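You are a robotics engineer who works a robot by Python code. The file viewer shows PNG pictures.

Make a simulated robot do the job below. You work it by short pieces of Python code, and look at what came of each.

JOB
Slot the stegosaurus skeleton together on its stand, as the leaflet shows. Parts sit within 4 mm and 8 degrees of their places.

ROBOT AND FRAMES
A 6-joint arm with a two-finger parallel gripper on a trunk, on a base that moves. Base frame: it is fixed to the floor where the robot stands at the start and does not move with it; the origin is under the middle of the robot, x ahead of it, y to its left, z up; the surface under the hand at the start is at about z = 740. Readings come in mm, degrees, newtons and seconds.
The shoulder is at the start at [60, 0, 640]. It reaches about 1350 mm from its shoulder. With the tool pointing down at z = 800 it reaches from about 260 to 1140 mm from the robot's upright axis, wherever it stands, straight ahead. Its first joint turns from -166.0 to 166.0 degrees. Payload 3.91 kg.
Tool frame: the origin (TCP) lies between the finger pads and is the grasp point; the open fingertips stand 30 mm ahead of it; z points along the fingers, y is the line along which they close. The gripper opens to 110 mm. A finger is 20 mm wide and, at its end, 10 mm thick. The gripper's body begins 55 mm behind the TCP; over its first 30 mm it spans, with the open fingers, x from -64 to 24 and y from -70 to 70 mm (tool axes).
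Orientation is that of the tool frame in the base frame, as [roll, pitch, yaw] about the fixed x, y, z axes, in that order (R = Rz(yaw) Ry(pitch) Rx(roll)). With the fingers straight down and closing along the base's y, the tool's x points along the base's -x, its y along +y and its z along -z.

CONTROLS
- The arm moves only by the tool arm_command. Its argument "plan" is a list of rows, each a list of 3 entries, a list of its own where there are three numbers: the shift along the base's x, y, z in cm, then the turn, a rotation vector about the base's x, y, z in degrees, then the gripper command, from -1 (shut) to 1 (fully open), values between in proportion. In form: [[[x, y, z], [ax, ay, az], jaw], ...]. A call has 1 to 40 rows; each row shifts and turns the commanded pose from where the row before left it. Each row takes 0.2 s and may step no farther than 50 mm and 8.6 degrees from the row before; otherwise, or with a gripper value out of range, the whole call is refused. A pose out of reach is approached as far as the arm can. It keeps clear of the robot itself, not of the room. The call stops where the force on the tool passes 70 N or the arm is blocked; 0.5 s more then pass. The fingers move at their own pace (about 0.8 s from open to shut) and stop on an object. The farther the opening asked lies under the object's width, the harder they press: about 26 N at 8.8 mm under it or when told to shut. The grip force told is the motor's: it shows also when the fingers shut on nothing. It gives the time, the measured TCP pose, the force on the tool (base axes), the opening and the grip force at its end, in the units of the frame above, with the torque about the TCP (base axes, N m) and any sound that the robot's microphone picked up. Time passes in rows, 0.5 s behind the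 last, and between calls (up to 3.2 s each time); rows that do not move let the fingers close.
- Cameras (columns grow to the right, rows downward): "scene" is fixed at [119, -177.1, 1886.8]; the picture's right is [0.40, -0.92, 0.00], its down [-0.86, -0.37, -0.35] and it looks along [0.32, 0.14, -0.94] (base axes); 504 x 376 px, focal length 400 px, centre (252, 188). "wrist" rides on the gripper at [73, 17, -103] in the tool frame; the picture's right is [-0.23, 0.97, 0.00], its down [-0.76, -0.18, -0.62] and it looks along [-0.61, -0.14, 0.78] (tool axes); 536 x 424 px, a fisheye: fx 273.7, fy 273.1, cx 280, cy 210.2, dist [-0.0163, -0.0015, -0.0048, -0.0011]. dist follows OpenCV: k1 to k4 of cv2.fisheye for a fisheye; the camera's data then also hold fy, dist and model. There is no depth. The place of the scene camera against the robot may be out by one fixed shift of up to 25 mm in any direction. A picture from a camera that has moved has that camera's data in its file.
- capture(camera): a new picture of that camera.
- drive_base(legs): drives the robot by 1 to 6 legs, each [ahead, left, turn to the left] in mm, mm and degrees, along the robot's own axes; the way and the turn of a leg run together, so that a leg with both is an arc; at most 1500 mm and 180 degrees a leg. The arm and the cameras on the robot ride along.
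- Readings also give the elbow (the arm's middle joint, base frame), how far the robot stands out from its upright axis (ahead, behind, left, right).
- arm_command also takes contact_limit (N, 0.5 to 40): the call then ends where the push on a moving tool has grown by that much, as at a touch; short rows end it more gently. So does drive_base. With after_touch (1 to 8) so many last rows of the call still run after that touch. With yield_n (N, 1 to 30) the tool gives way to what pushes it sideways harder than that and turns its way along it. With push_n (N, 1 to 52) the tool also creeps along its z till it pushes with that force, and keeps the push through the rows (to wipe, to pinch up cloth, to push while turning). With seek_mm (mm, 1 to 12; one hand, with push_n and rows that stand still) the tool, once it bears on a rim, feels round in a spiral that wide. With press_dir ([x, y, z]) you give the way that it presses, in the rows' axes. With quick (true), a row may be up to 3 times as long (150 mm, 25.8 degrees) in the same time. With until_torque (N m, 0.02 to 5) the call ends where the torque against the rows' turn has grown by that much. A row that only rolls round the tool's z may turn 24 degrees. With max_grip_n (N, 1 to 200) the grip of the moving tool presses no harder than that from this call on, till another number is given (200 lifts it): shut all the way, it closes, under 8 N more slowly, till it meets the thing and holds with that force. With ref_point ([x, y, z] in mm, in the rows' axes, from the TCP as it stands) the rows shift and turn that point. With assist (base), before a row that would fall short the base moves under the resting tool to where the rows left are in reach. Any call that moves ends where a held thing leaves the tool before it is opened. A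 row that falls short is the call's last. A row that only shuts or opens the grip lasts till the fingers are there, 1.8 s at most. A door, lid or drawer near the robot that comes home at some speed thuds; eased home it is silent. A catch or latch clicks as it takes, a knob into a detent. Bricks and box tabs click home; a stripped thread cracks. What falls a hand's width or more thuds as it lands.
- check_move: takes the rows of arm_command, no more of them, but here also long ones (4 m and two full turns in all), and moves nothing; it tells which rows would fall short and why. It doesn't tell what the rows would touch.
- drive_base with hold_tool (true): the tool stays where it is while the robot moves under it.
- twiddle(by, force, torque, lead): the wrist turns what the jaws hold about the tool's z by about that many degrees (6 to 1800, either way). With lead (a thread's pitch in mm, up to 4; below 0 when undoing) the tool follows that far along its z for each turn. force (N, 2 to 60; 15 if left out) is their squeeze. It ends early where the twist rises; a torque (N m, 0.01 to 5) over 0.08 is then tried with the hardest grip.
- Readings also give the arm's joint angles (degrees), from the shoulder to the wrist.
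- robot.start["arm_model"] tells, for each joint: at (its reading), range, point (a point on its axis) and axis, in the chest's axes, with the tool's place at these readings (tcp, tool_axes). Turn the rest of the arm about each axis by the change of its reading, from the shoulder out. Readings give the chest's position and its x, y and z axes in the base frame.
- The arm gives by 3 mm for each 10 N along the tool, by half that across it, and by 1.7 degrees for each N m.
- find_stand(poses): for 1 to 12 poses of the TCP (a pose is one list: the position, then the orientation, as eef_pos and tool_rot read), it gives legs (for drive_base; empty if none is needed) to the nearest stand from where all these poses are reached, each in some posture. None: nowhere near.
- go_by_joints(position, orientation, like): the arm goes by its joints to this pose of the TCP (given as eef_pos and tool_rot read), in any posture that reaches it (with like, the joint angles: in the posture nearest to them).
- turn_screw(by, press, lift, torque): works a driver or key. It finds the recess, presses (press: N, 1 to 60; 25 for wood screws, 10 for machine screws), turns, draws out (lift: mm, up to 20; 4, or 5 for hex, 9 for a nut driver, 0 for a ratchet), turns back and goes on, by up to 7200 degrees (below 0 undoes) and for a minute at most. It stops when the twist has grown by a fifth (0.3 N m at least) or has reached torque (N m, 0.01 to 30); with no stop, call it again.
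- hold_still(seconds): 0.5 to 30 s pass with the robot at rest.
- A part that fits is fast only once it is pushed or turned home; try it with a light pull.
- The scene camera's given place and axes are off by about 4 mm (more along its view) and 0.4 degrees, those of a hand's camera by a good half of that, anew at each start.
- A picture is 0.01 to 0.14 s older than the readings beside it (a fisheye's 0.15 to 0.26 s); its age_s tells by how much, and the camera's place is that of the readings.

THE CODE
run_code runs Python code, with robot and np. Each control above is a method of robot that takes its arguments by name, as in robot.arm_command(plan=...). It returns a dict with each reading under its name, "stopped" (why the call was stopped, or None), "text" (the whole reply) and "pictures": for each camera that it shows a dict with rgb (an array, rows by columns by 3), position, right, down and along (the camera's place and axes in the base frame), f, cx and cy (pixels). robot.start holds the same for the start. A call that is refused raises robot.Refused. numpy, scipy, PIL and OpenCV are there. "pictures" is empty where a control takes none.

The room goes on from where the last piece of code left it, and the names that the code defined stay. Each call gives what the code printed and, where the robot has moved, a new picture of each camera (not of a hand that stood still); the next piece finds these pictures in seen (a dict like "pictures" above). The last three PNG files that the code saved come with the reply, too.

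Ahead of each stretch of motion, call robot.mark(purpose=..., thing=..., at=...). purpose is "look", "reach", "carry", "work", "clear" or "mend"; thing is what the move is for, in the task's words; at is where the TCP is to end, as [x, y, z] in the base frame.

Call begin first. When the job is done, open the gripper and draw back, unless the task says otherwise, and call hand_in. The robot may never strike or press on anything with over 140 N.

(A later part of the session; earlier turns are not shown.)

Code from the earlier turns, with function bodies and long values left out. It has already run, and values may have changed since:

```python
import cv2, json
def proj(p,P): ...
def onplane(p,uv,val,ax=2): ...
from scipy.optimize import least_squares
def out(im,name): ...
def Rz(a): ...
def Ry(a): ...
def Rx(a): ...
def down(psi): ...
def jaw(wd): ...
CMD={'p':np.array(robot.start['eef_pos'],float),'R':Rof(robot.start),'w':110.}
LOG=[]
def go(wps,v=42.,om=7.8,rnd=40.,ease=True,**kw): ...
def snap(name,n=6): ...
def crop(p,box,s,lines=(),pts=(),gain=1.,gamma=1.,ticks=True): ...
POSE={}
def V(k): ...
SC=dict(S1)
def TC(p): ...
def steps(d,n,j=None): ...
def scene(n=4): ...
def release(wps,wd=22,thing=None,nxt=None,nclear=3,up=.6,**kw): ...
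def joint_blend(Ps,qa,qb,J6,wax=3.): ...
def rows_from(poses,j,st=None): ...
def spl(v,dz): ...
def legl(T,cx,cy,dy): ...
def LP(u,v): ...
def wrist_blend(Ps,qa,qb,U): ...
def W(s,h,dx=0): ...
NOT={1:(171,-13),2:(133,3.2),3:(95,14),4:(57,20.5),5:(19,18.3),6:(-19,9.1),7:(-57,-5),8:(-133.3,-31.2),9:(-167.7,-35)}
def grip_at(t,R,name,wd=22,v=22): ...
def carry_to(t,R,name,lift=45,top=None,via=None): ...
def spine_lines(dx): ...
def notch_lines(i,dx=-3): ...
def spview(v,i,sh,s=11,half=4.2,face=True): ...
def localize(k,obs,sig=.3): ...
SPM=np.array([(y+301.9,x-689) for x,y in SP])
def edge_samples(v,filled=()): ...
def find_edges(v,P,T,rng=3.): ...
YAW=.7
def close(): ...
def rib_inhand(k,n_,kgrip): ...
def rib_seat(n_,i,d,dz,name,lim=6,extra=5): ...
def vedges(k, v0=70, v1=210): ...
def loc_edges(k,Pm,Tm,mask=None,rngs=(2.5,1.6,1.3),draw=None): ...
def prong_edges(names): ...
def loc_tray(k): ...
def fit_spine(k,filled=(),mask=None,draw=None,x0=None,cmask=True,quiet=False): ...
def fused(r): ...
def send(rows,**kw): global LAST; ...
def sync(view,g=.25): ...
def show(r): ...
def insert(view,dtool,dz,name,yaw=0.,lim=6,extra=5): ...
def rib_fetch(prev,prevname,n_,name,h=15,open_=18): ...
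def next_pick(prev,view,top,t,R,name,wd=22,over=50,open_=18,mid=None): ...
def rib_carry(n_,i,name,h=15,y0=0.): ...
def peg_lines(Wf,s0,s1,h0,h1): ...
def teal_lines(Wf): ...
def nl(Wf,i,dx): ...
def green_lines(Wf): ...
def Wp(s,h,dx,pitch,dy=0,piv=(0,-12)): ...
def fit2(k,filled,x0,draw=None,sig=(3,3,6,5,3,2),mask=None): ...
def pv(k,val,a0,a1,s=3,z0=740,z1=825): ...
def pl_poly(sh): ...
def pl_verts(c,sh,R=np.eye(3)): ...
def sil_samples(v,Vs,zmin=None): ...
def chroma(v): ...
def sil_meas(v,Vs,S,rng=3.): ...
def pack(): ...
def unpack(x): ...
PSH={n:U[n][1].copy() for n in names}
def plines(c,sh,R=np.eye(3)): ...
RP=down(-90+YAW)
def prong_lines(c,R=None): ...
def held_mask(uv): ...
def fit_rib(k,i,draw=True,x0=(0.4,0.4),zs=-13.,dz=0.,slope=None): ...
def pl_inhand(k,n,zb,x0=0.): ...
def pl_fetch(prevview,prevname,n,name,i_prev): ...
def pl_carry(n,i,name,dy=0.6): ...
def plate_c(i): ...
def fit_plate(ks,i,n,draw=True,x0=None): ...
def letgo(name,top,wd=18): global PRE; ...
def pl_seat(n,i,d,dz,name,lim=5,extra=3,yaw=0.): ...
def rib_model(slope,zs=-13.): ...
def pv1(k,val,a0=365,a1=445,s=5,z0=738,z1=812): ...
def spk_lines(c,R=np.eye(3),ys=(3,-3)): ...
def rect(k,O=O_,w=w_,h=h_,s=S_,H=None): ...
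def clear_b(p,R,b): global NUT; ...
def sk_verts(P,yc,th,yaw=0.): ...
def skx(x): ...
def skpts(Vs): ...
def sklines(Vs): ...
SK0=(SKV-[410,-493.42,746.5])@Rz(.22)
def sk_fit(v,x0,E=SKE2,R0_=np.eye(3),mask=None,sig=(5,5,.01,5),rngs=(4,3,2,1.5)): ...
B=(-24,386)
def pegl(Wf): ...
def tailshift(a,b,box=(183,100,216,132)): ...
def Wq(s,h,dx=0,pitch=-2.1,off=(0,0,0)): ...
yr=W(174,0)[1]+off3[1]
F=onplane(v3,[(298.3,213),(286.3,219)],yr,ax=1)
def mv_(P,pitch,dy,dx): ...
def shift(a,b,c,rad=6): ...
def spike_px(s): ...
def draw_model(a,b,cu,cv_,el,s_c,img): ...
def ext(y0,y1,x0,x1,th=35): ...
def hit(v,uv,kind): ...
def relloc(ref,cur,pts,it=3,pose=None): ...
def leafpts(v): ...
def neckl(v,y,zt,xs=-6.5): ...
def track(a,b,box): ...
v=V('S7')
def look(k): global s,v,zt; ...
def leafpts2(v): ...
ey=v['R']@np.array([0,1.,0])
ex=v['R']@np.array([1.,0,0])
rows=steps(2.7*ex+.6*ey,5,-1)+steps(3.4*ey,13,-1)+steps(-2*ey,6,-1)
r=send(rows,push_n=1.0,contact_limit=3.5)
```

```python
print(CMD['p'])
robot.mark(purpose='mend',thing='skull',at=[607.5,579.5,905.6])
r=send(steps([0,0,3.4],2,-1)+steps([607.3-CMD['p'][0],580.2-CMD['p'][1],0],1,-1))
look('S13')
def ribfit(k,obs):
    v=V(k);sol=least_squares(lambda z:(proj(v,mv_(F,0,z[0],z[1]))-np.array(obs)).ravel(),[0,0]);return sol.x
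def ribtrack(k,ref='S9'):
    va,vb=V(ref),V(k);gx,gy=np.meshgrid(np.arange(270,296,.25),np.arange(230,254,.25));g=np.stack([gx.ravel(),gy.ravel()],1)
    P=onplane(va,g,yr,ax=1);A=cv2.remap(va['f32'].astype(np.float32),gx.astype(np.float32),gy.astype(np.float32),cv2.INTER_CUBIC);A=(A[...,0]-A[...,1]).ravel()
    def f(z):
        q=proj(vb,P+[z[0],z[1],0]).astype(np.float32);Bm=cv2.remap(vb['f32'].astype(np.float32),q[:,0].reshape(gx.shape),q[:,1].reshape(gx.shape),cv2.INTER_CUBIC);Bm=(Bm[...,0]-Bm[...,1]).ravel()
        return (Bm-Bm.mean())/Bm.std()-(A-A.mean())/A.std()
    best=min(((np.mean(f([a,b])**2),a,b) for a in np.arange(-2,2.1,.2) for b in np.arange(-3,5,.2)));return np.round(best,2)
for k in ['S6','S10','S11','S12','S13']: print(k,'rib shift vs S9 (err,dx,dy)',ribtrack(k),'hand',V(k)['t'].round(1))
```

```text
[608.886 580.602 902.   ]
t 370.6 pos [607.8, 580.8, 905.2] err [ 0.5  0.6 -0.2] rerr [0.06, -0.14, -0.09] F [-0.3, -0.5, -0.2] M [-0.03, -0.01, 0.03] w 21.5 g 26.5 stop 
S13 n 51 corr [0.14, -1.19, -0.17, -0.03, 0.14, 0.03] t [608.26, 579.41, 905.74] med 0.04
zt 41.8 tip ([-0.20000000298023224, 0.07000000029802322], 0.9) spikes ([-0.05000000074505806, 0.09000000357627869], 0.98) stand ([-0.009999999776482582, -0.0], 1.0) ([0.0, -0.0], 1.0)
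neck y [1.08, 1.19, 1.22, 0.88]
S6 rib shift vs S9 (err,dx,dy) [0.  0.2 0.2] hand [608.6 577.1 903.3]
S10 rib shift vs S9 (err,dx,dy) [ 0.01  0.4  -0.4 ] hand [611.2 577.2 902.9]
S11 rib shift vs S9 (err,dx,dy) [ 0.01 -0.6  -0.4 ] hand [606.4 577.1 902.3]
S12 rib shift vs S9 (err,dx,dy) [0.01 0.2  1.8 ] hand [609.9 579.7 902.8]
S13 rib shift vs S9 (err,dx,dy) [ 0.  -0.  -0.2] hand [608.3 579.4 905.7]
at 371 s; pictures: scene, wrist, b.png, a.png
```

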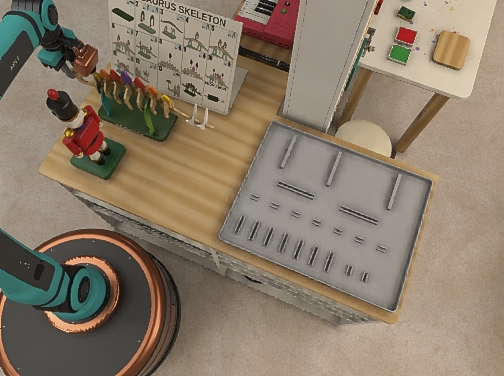

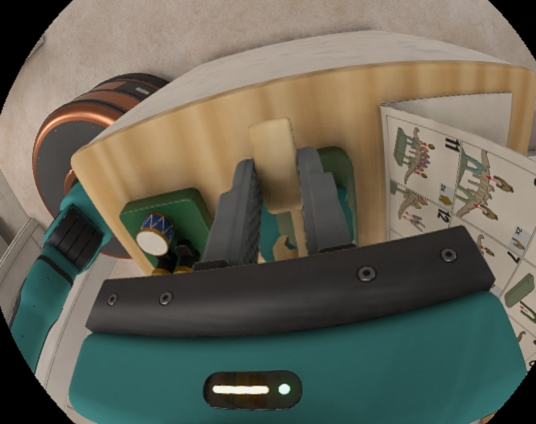

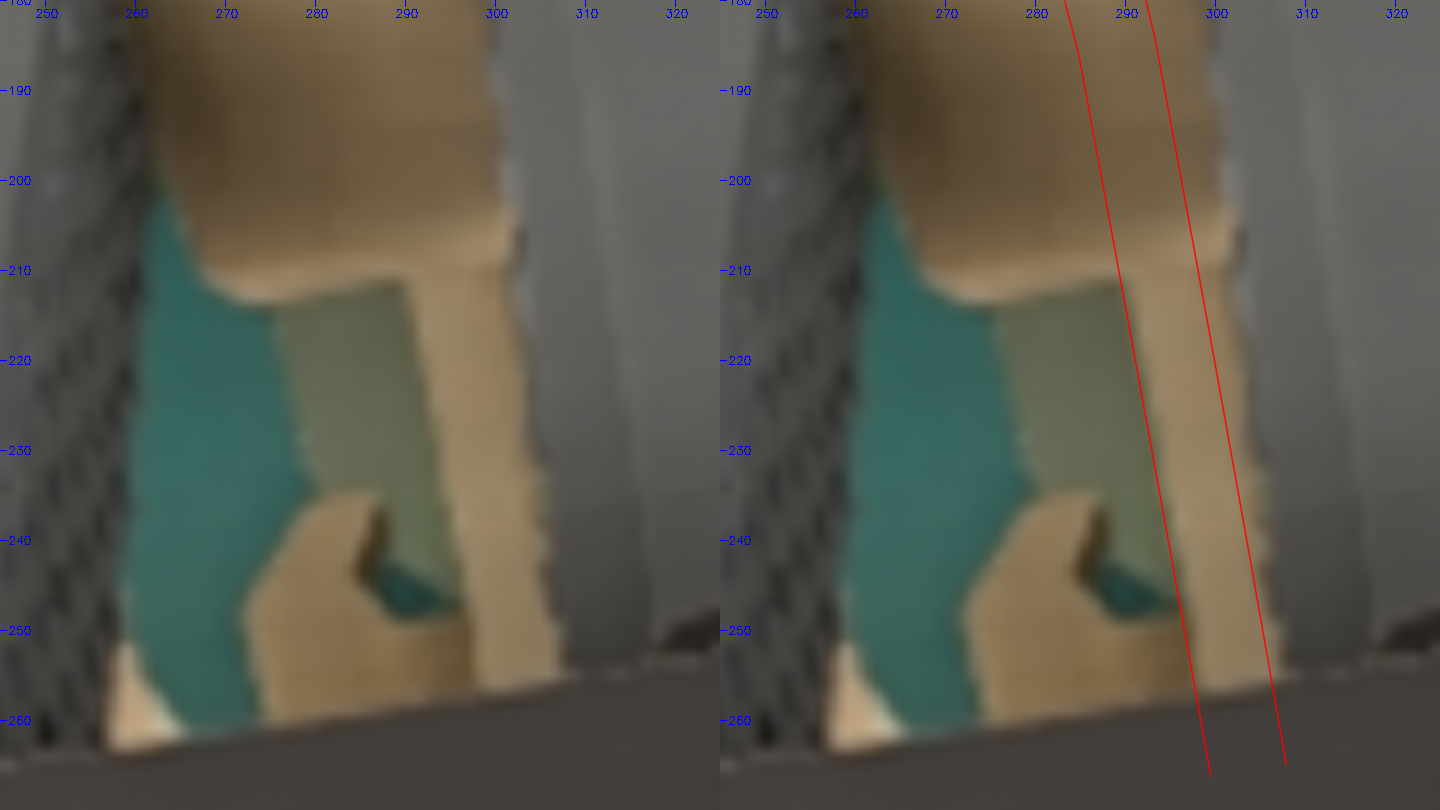

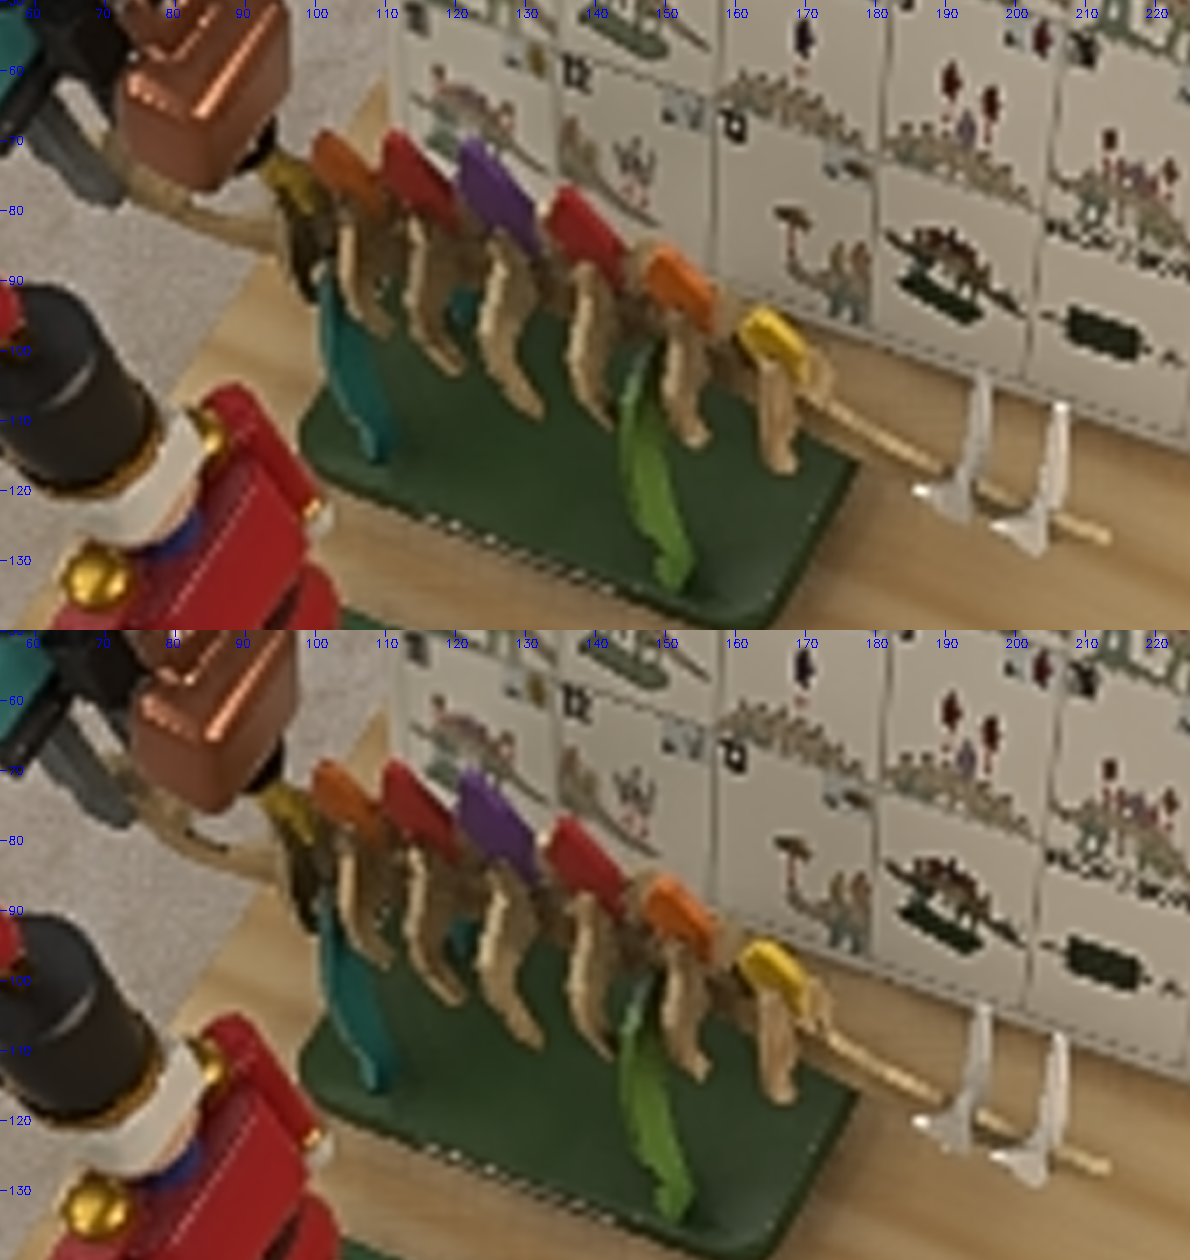

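```python
robot.mark(purpose='mend',thing='skull',at=[608.9,579.4,895.])
rows=steps(-.6*ey+[0,0,-1.8],2,-1)+steps([0,0,0],4,-1)+steps(3.6*ey,14,-1)+steps(-2*ey,7,-1)
r=send(rows,push_n=1.1,contact_limit=3.5)
look('S14');print(ribtrack('S14'))
```

```text
t 376.1 pos [608.6, 579.6, 898.2] err [ 0.3   -0.604  0.   ] rerr [0.06, -0.14, -0.09] F [0.2, -0.8, -0.2] M [-0.01, 0.0, 0.0] w 21.5 g 26.4 stop 
S14 n 51 corr [0.03, -0.53, 0.71, 0.01, 0.21, 0.05] t [609.43, 579.2, 899.79] med 0.06
zt 35.9 tip ([-0.1599999964237213, 0.7200000286102295], 0.9) spikes ([-0.25, 0.3799999952316284], 0.95) stand ([-0.009999999776482582, -0.019999999552965164], 1.0) ([-0.009999999776482582, -0.03999999910593033], 0.99)
neck y [0.87, 0.85, 0.93, 0.9]
[0.02 0.8  0.4 ]
at 376 s; pictures: scene, wrist, b.png, a.png
```

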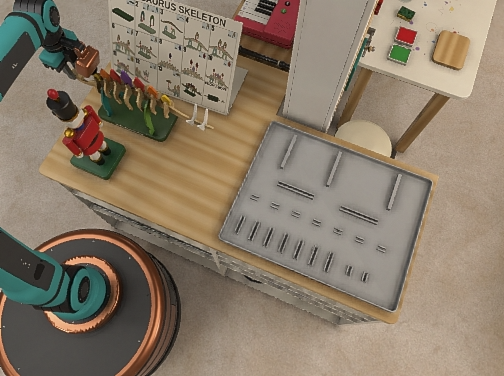

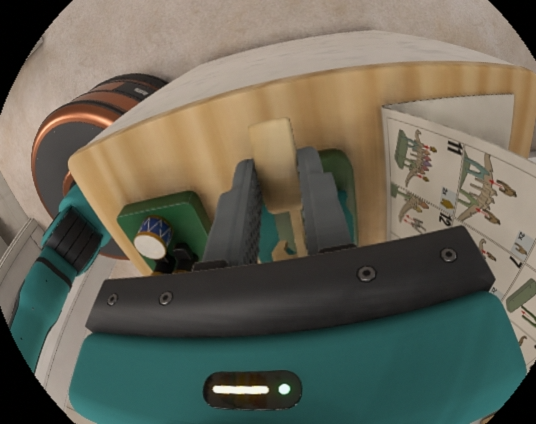

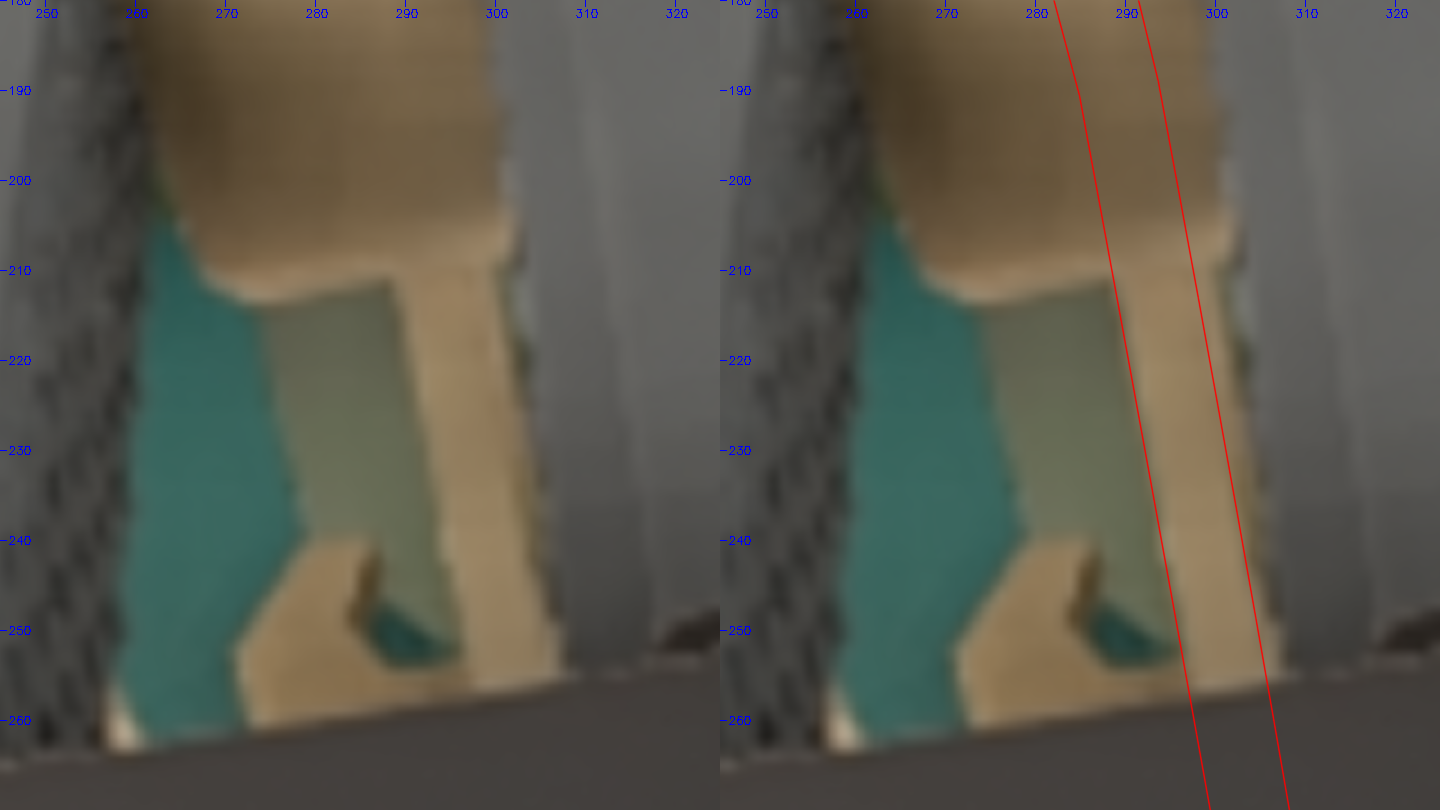

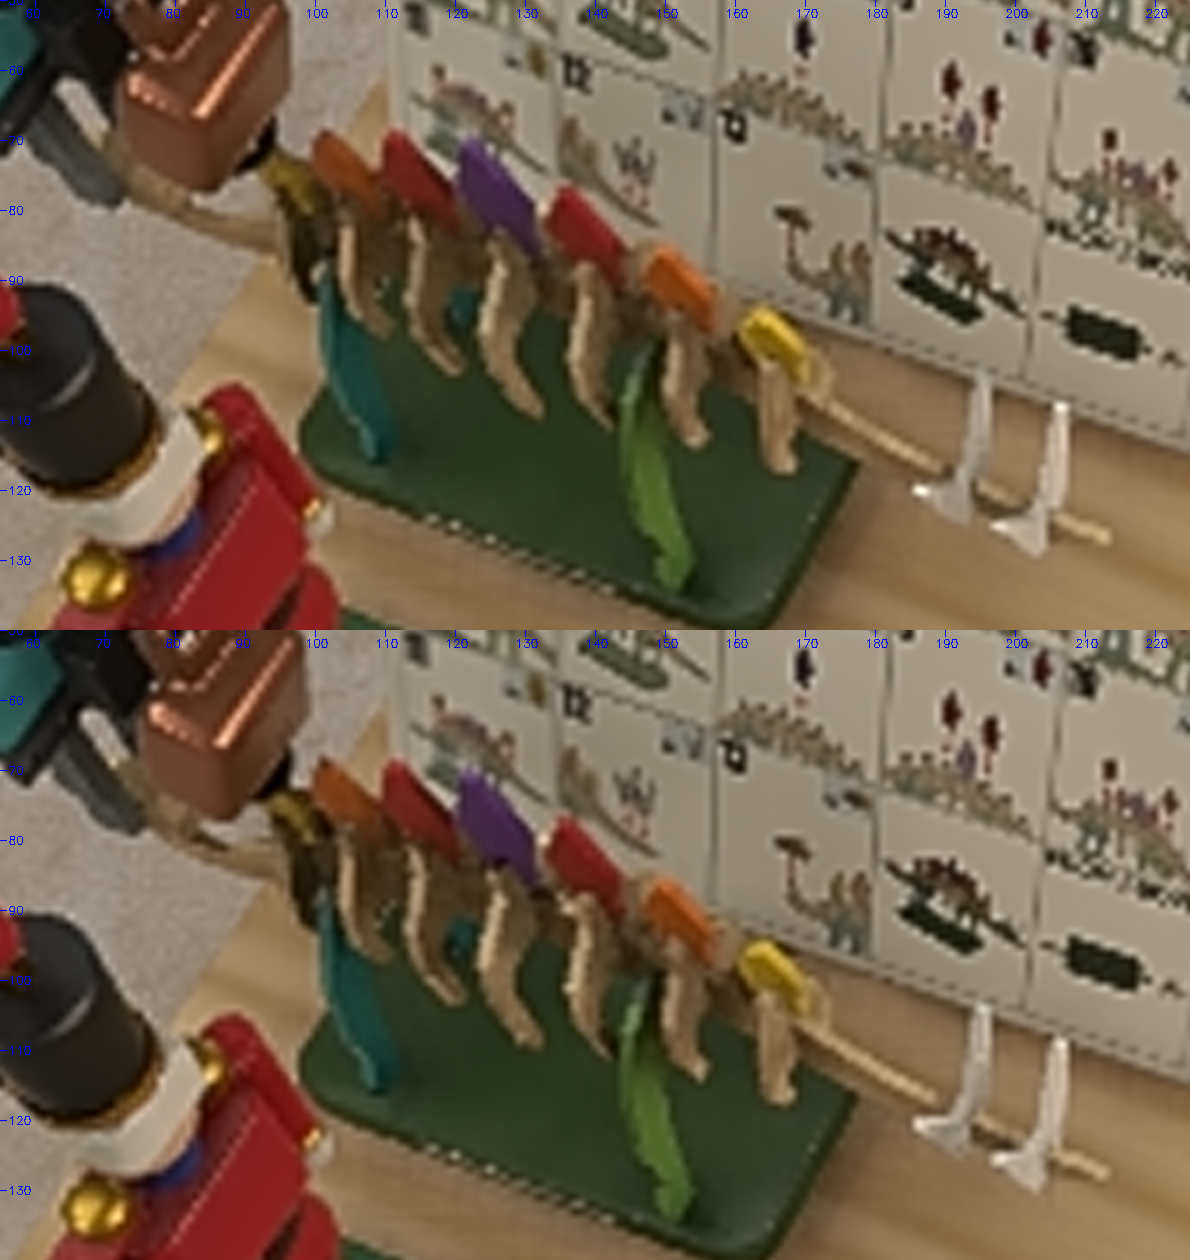

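```python
robot.mark(purpose='carry',thing='skull',at=[608.8,579.0,888.5])
rows=steps([-.2,-.3,-9.2],6,-1)+steps([0,0,0],6,-1)
r=send(rows,push_n=1.1,contact_limit=3.5)
look('S15')
```

```text
t 378.1 pos [608.0, 579.0, 889.6] err [-0.1   -0.904  0.175] rerr [-0.74, -0.04, -0.09] F [-0.3, -0.2, 0.7] M [-0.09, 0.0, -0.04] w 21.5 g 25.6 stop stopped in row 8: 
S15 n 46 corr [0.17, -0.18, -0.37, 0.14, 0.1, 0.07] t [609.04, 579.1, 889.71] med 0.06
zt 25.8 tip ([-0.09000000357627869, 0.5199999809265137], 0.91) spikes ([-0.17000000178813934, 0.2800000011920929], 0.95) stand ([-0.009999999776482582, -0.009999999776482582], 1.0) ([0.0, 0.0], 1.0)
neck y [0.03, 0.12, 0.16, -0.06]
at 378 s; pictures: scene, wrist, b.png, a.png
```

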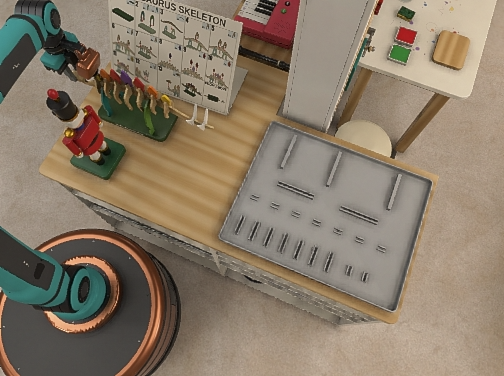

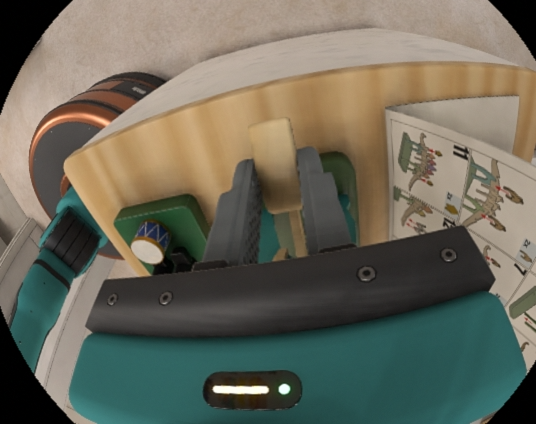

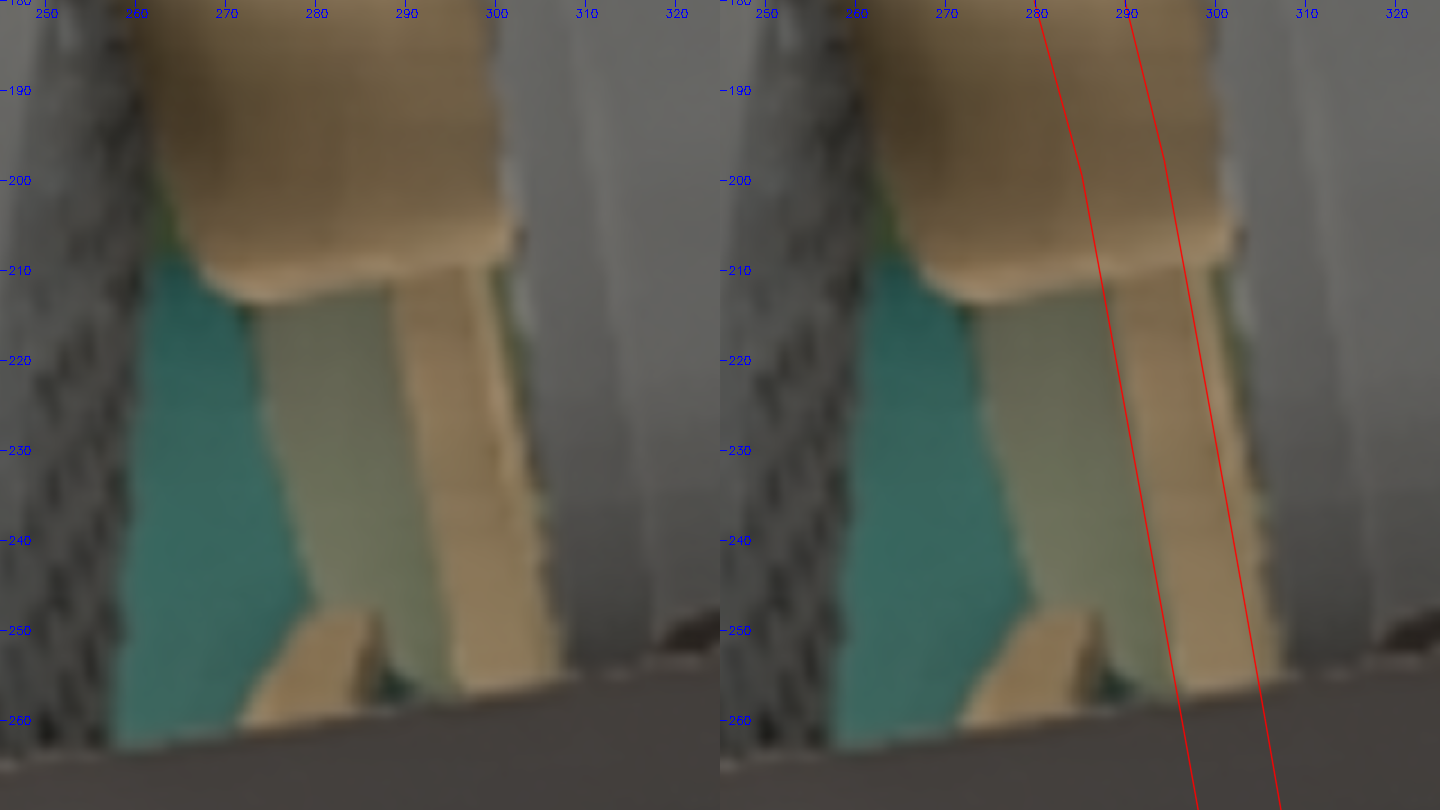

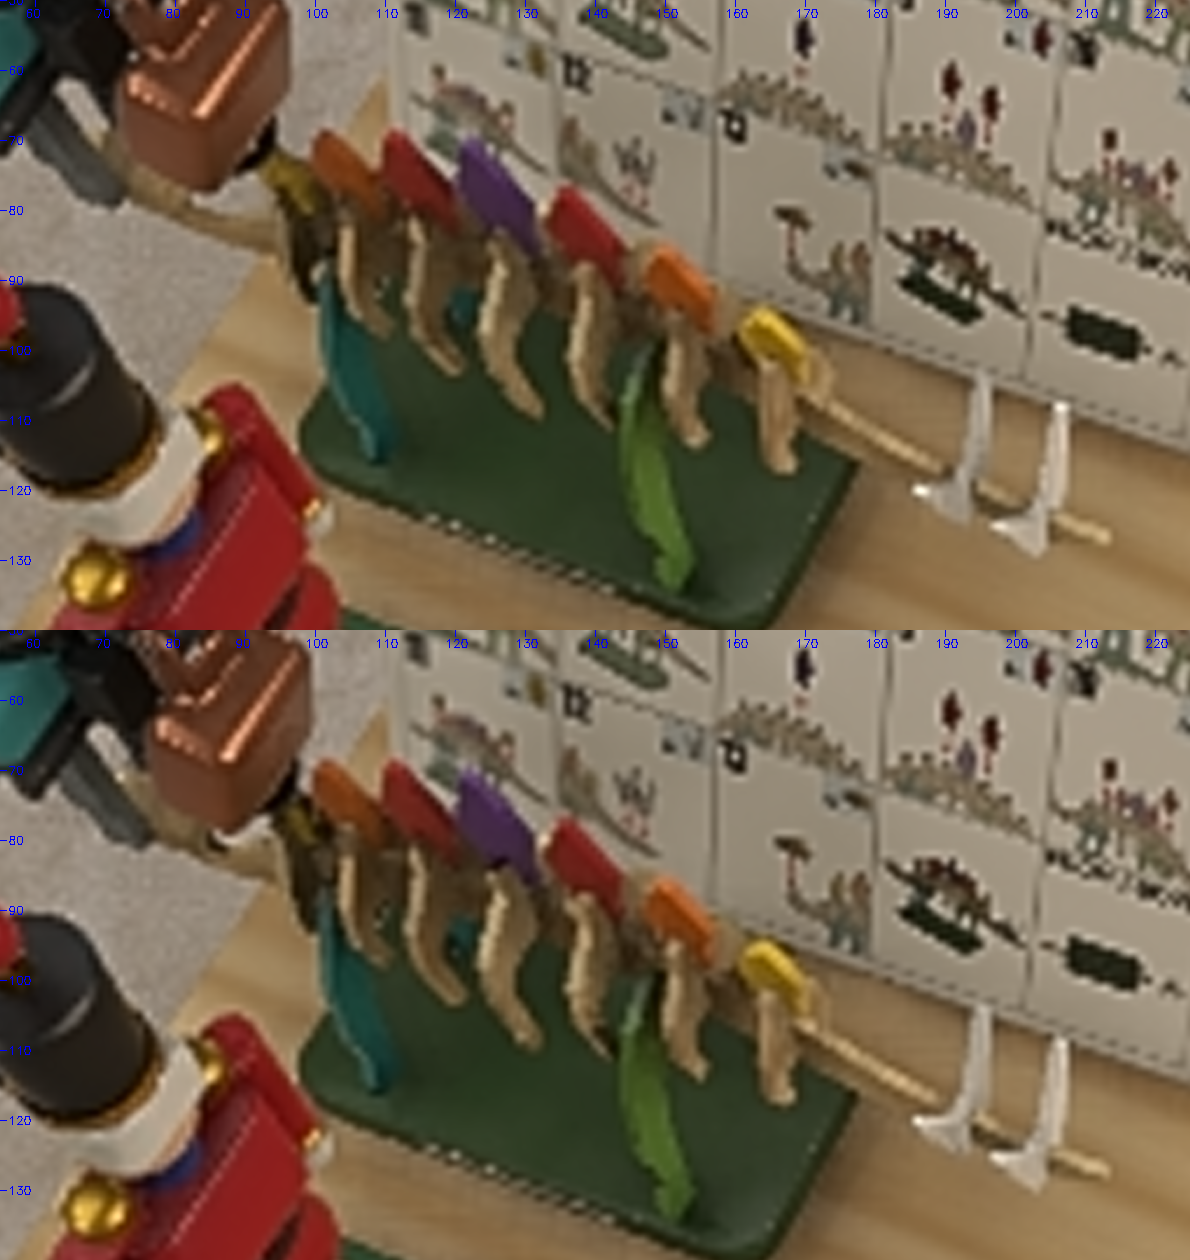

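```python
c=CMD['p'].copy();t=np.array([622.,410,1100])
for P_,R_ in (([609,560,1045],RP),([615,490,1085],down(-45)),(t,down(0))): print(clear_b(P_,R_,B)[1])
robot.mark(purpose='clear',thing='skull',at=[float(a) for a in t])
r=send(steps([0,0,.8],1,jaw(34)))
r=go([(c+[0,0,50],None,None),(c+[0,-5,160],None,70),(t,down(0),108)],rnd=40)
p=snap('END',16);s=scene(10);v=V('END')
out(crop(v,(0,0,536,280),2.8,ticks=False),'a.png')
out(crop(s,(30,40,240,190),6),'b.png')
```

```text
{'fore': 122, 'wrist': 204, 'neck': 173, 'body': 145, 'cam': 257, 'copper': 128}
{'fore': 127, 'wrist': 205, 'neck': 160, 'body': 121, 'cam': 181, 'copper': 197}
{'fore': 132, 'wrist': 211, 'neck': 158, 'body': 157, 'cam': 110, 'copper': 239}
t 378.7 pos [608.8, 579.7, 890.5] err [ 0.7   -0.204  0.275] rerr [-0.34, 0.16, -0.09] F [0.0, -0.1, 0.4] M [0.01, 0.01, -0.01] w 34.6 g 0.0 stop 
t 382.9 pos [623.9, 407.8, 1100.5] err [ 1.9 -2.2  0.5] rerr [0.4, -0.29, 0.2] F [0.1, 0.1, -1.2] M [0.02, 0.02, -0.01] w 105.4 g 0.0 stop
at 383 s; pictures: scene, wrist, a.png, b.png
```

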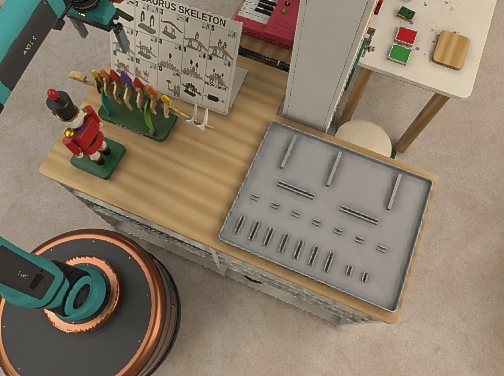

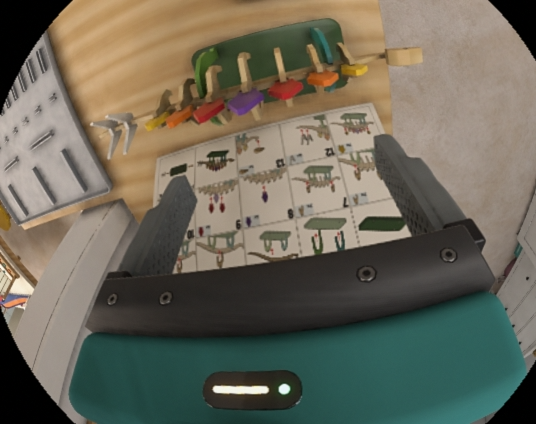

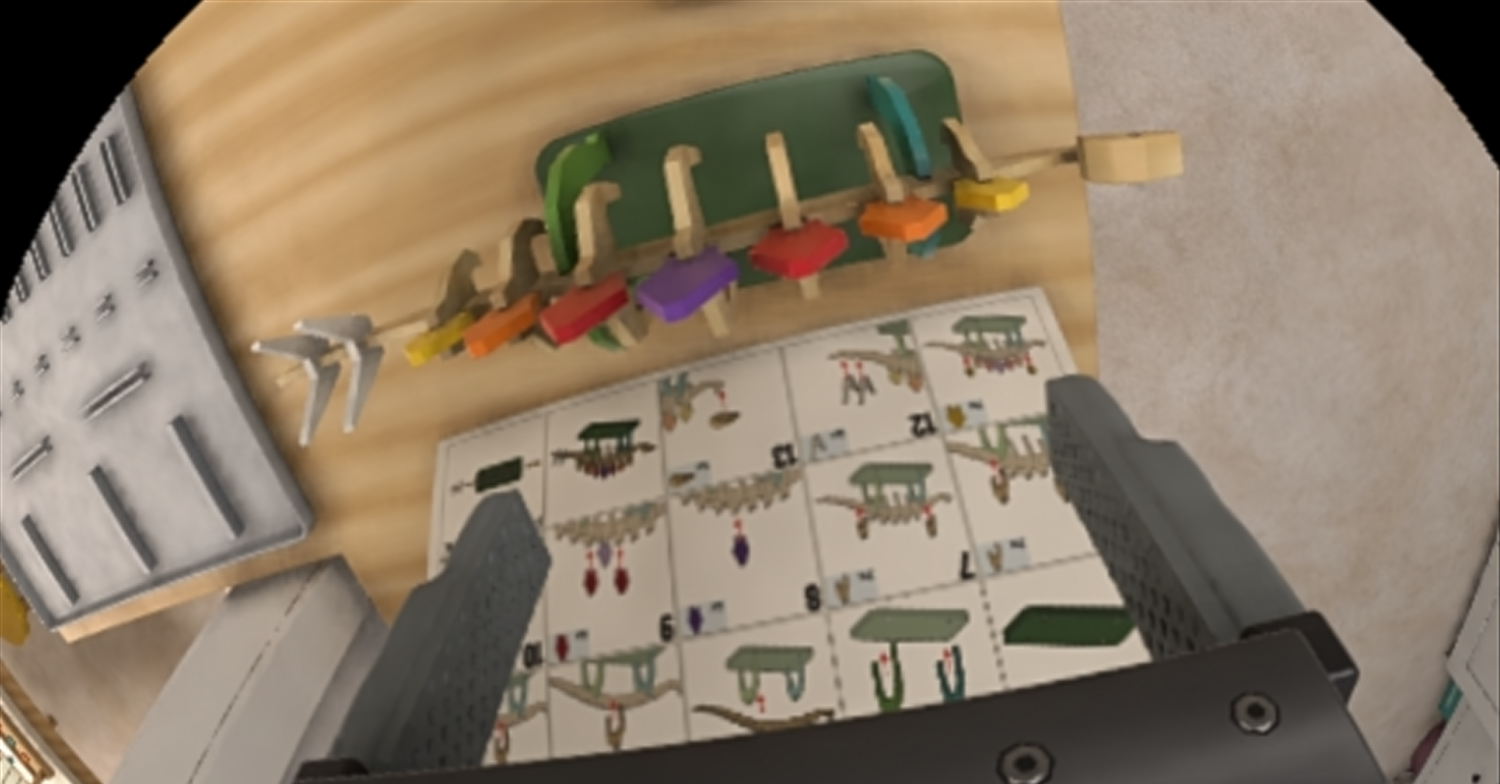

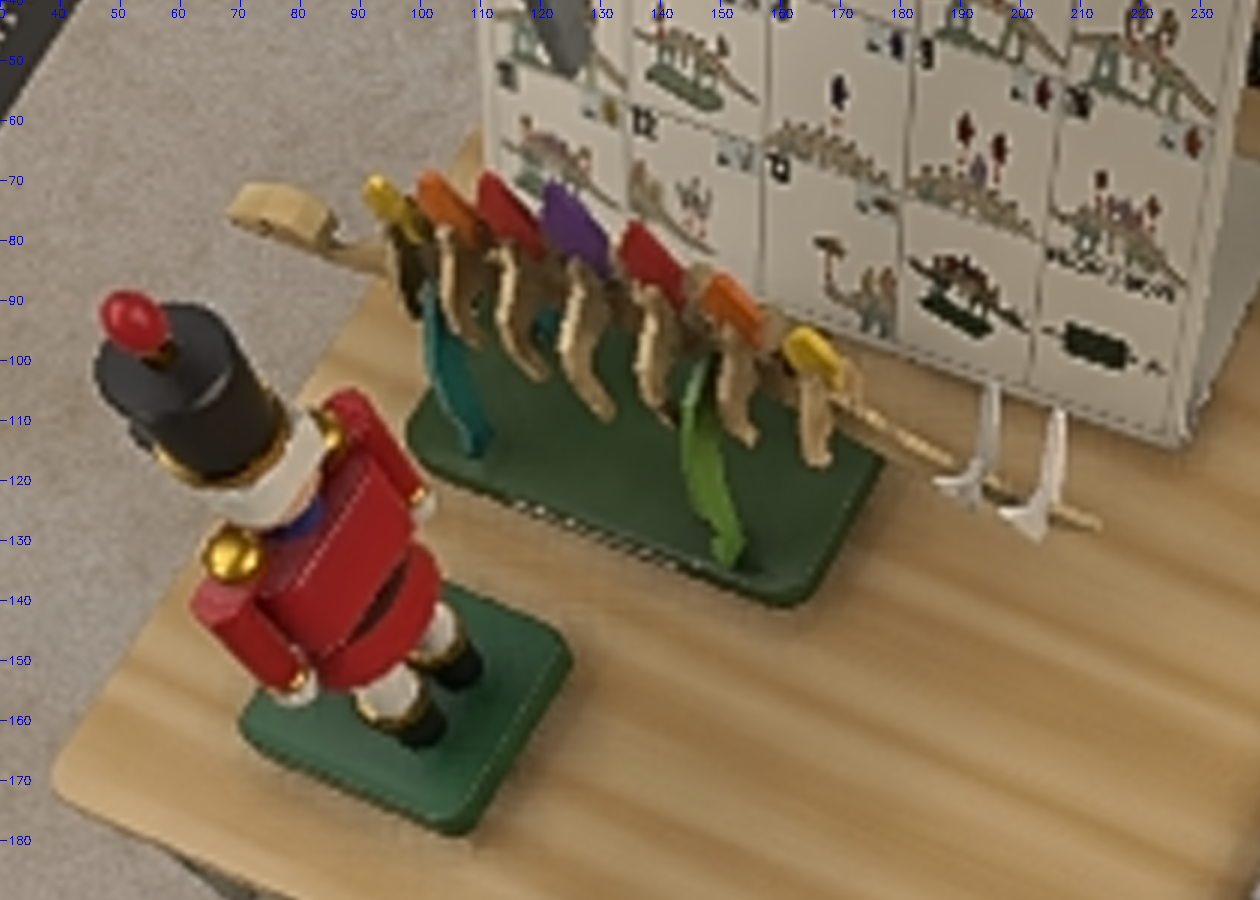

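```python
va=V('R2_2');POSE['END']=relloc(va,'END',leafpts2(va));v=V('END')
ASG={1:'Y1',2:'O1',3:'R1',4:'P',5:'R2',6:'O2',7:'Y2'}
for n in('Y1','Y2'): PSH[n]=np.array([10,14,20.5,3,39.])
L=[]
for i,n in ASG.items():
    sh=PSH[n].copy();sh[0]=10;Vs=pl_verts(plate_c(i),sh,Rz(YAW));L+=[Vs[[0,1,2,3,4,5,0]],Vs[[8,9,10,11]],Vs[[3,9]],Vs[[4,10]]]
for i in(8,9): L+=spk_lines(W(*NOT[i])-[0,0,8],Rz(YAW),ys=(3,))
skc=W(245.9+8.3+1,-37.5);SKN=SK0*[1,1.08,1]@Rz(YAW-90).T+skc
L+=sklines(SKN)
L+=[(np.array([W(a,b,-3) for a,b in SPM]),(0,255,255))]
out(crop(v,(85,40,265,170),8,lines=L),'a.png');out(crop(v,(250,10,430,125),8,lines=L),'b.png')
out(crop(s,(60,58,220,140),9,lines=L),'c.png')
_hm=held_mask;held_mask=lambda uv:np.zeros(len(uv),bool)
for i,n in ASG.items():
    x=fit_plate(['END'],i,n,draw=False);H=PSH[n][4];print('   centre offset',(x[:3]+Rx(x[3])@Ry(x[4])@[0,0,H/2]-[0,0,H/2]).round(1))
held_mask=_hm
s0=robot.start['pictures']['scene'];s0=dict(SC,rgb=s0['rgb'],f32=s0['rgb'].astype(np.float32))
print('nutcracker',track(s0,s,(68,150,112,182)),'stand',track(s0,s,(155,133,172,144)),'leaflet',track(s0,s,(205,85,232,118)),'tray',track(s0,s,(380,295,402,316)))
```

```text
END n 78 corr [-0.18, -1.95, 2.39, 0.36, 0.02, -0.53] t [624.03, 405.69, 1103.25] med 0.05
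Y1 on 1 [0.79, 0.08, 0.16, 1.07, -0.5]
   centre offset [ 0.6 -0.3  0.2]
O1 on 2 [0.76, 0.94, 0.2, 2.33, 0.16]
   centre offset [ 0.8 -0.   0.2]
R1 on 3 [1.1, -0.14, 0.23, 2.1, 0.02]
   centre offset [ 1.1 -1.1  0.2]
P on 4 [1.06, -2.67, 0.21, -0.21, -0.33]
   centre offset [ 0.9 -2.6  0.2]
R2 on 5 [0.42, -2.23, 0.33, 0.7, 0.78]
   centre offset [ 0.8 -2.5  0.3]
O2 on 6 [-0.09, -1.96, 0.19, 1.39, 1.02]
   centre offset [ 0.3 -2.5  0.2]
Y2 on 7 [0.69, -1.89, 0.15, 1.76, -0.25]
   centre offset [ 0.6 -2.5  0.1]
nutcracker ([-0.009999999776482582, 0.0], 0.99) stand ([0.029999999329447746, -0.009999999776482582], 0.9) leaflet ([0.2800000011920929, -0.009999999776482582], 0.32) tray ([-0.7699999809265137, -0.7900000214576721], 0.91)
at 383 s; pictures: a.png, b.png, c.png
```

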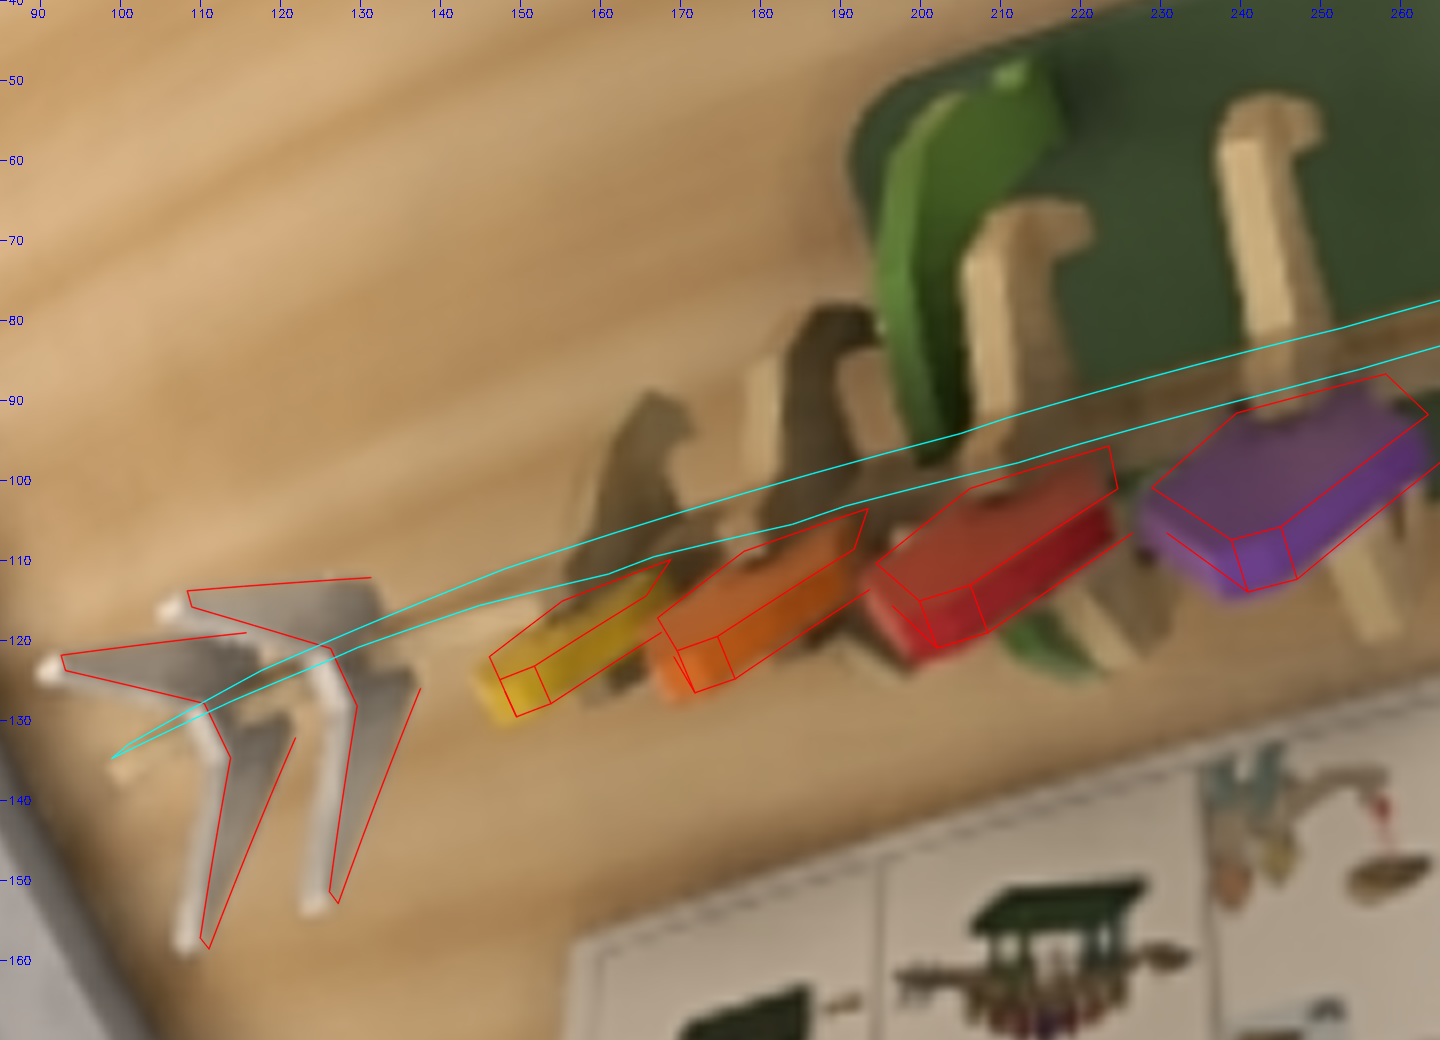

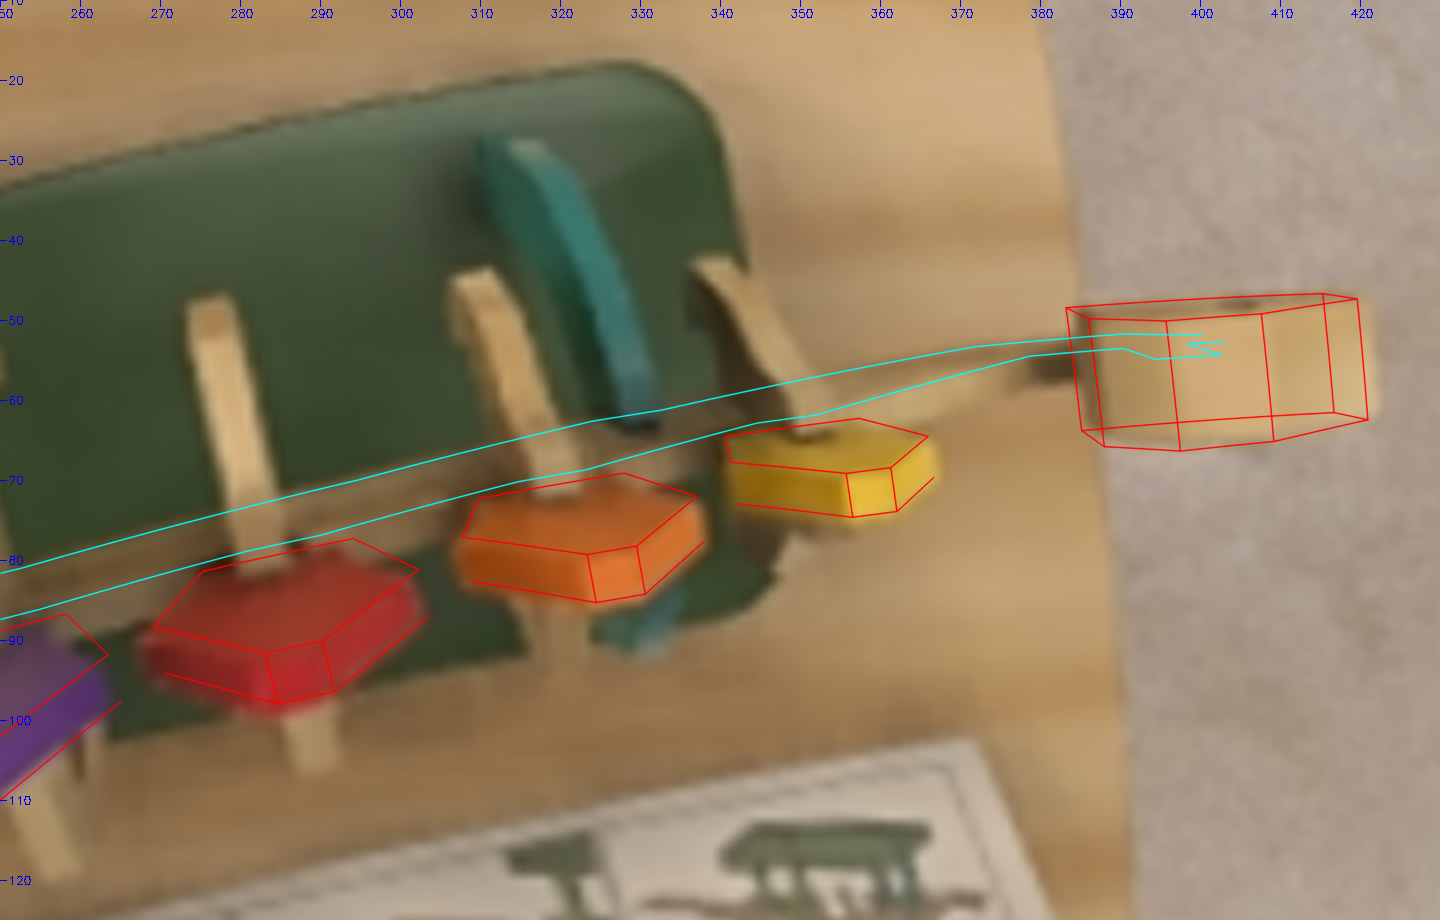

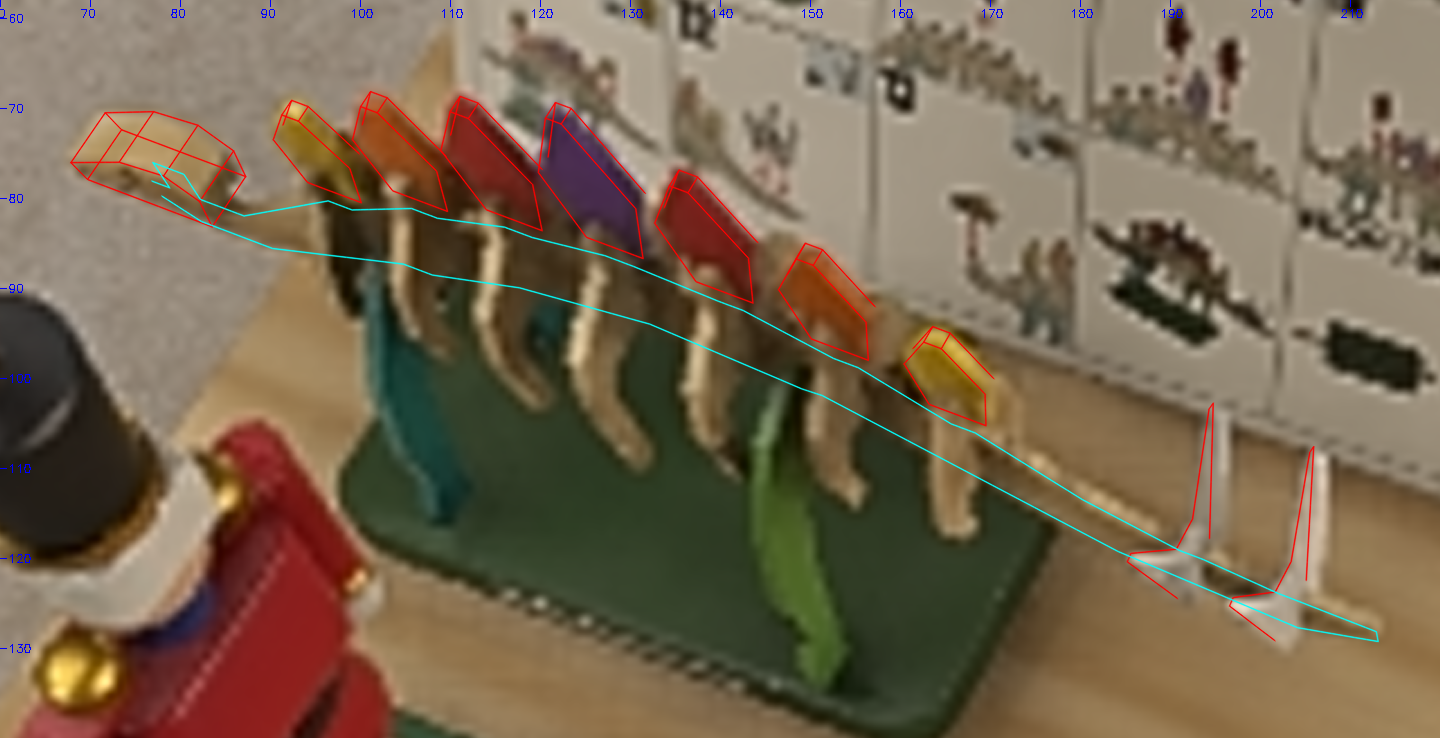

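```python
for nm,b in dict(near_left=(214,228,230,244),far_left=(268,117,284,133),far_right=(422,175,438,191),near_right=(382,300,400,314)).items(): print(nm,track(s0,s,b))
out(np.hstack([crop(s0,(350,250,430,330),8),crop(s,(350,250,430,330),8)]),'a.png')
out(np.hstack([crop(s0,(100,0,260,125),4.5),crop(s,(100,0,260,125),4.5)]),'b.png')
print([ (r['clock'],l) for c,r in LOG for l in r['text'].split('\n') if 'sound' in l.lower() or 'thud' in l.lower()])
print(max(np.linalg.norm(r['wrist_force']) for c,r in LOG))
```

```text
near_left ([-0.33000001311302185, -0.5299999713897705], 0.71)
far_left ([-0.4300000071525574, -0.05999999865889549], 0.5)
far_right ([-0.6299999952316284, -0.7599999904632568], 0.94)
near_right ([-0.8600000143051147, -0.8199999928474426], 0.95)
[]
19.593366224311737
at 383 s; pictures: a.png, b.png
```

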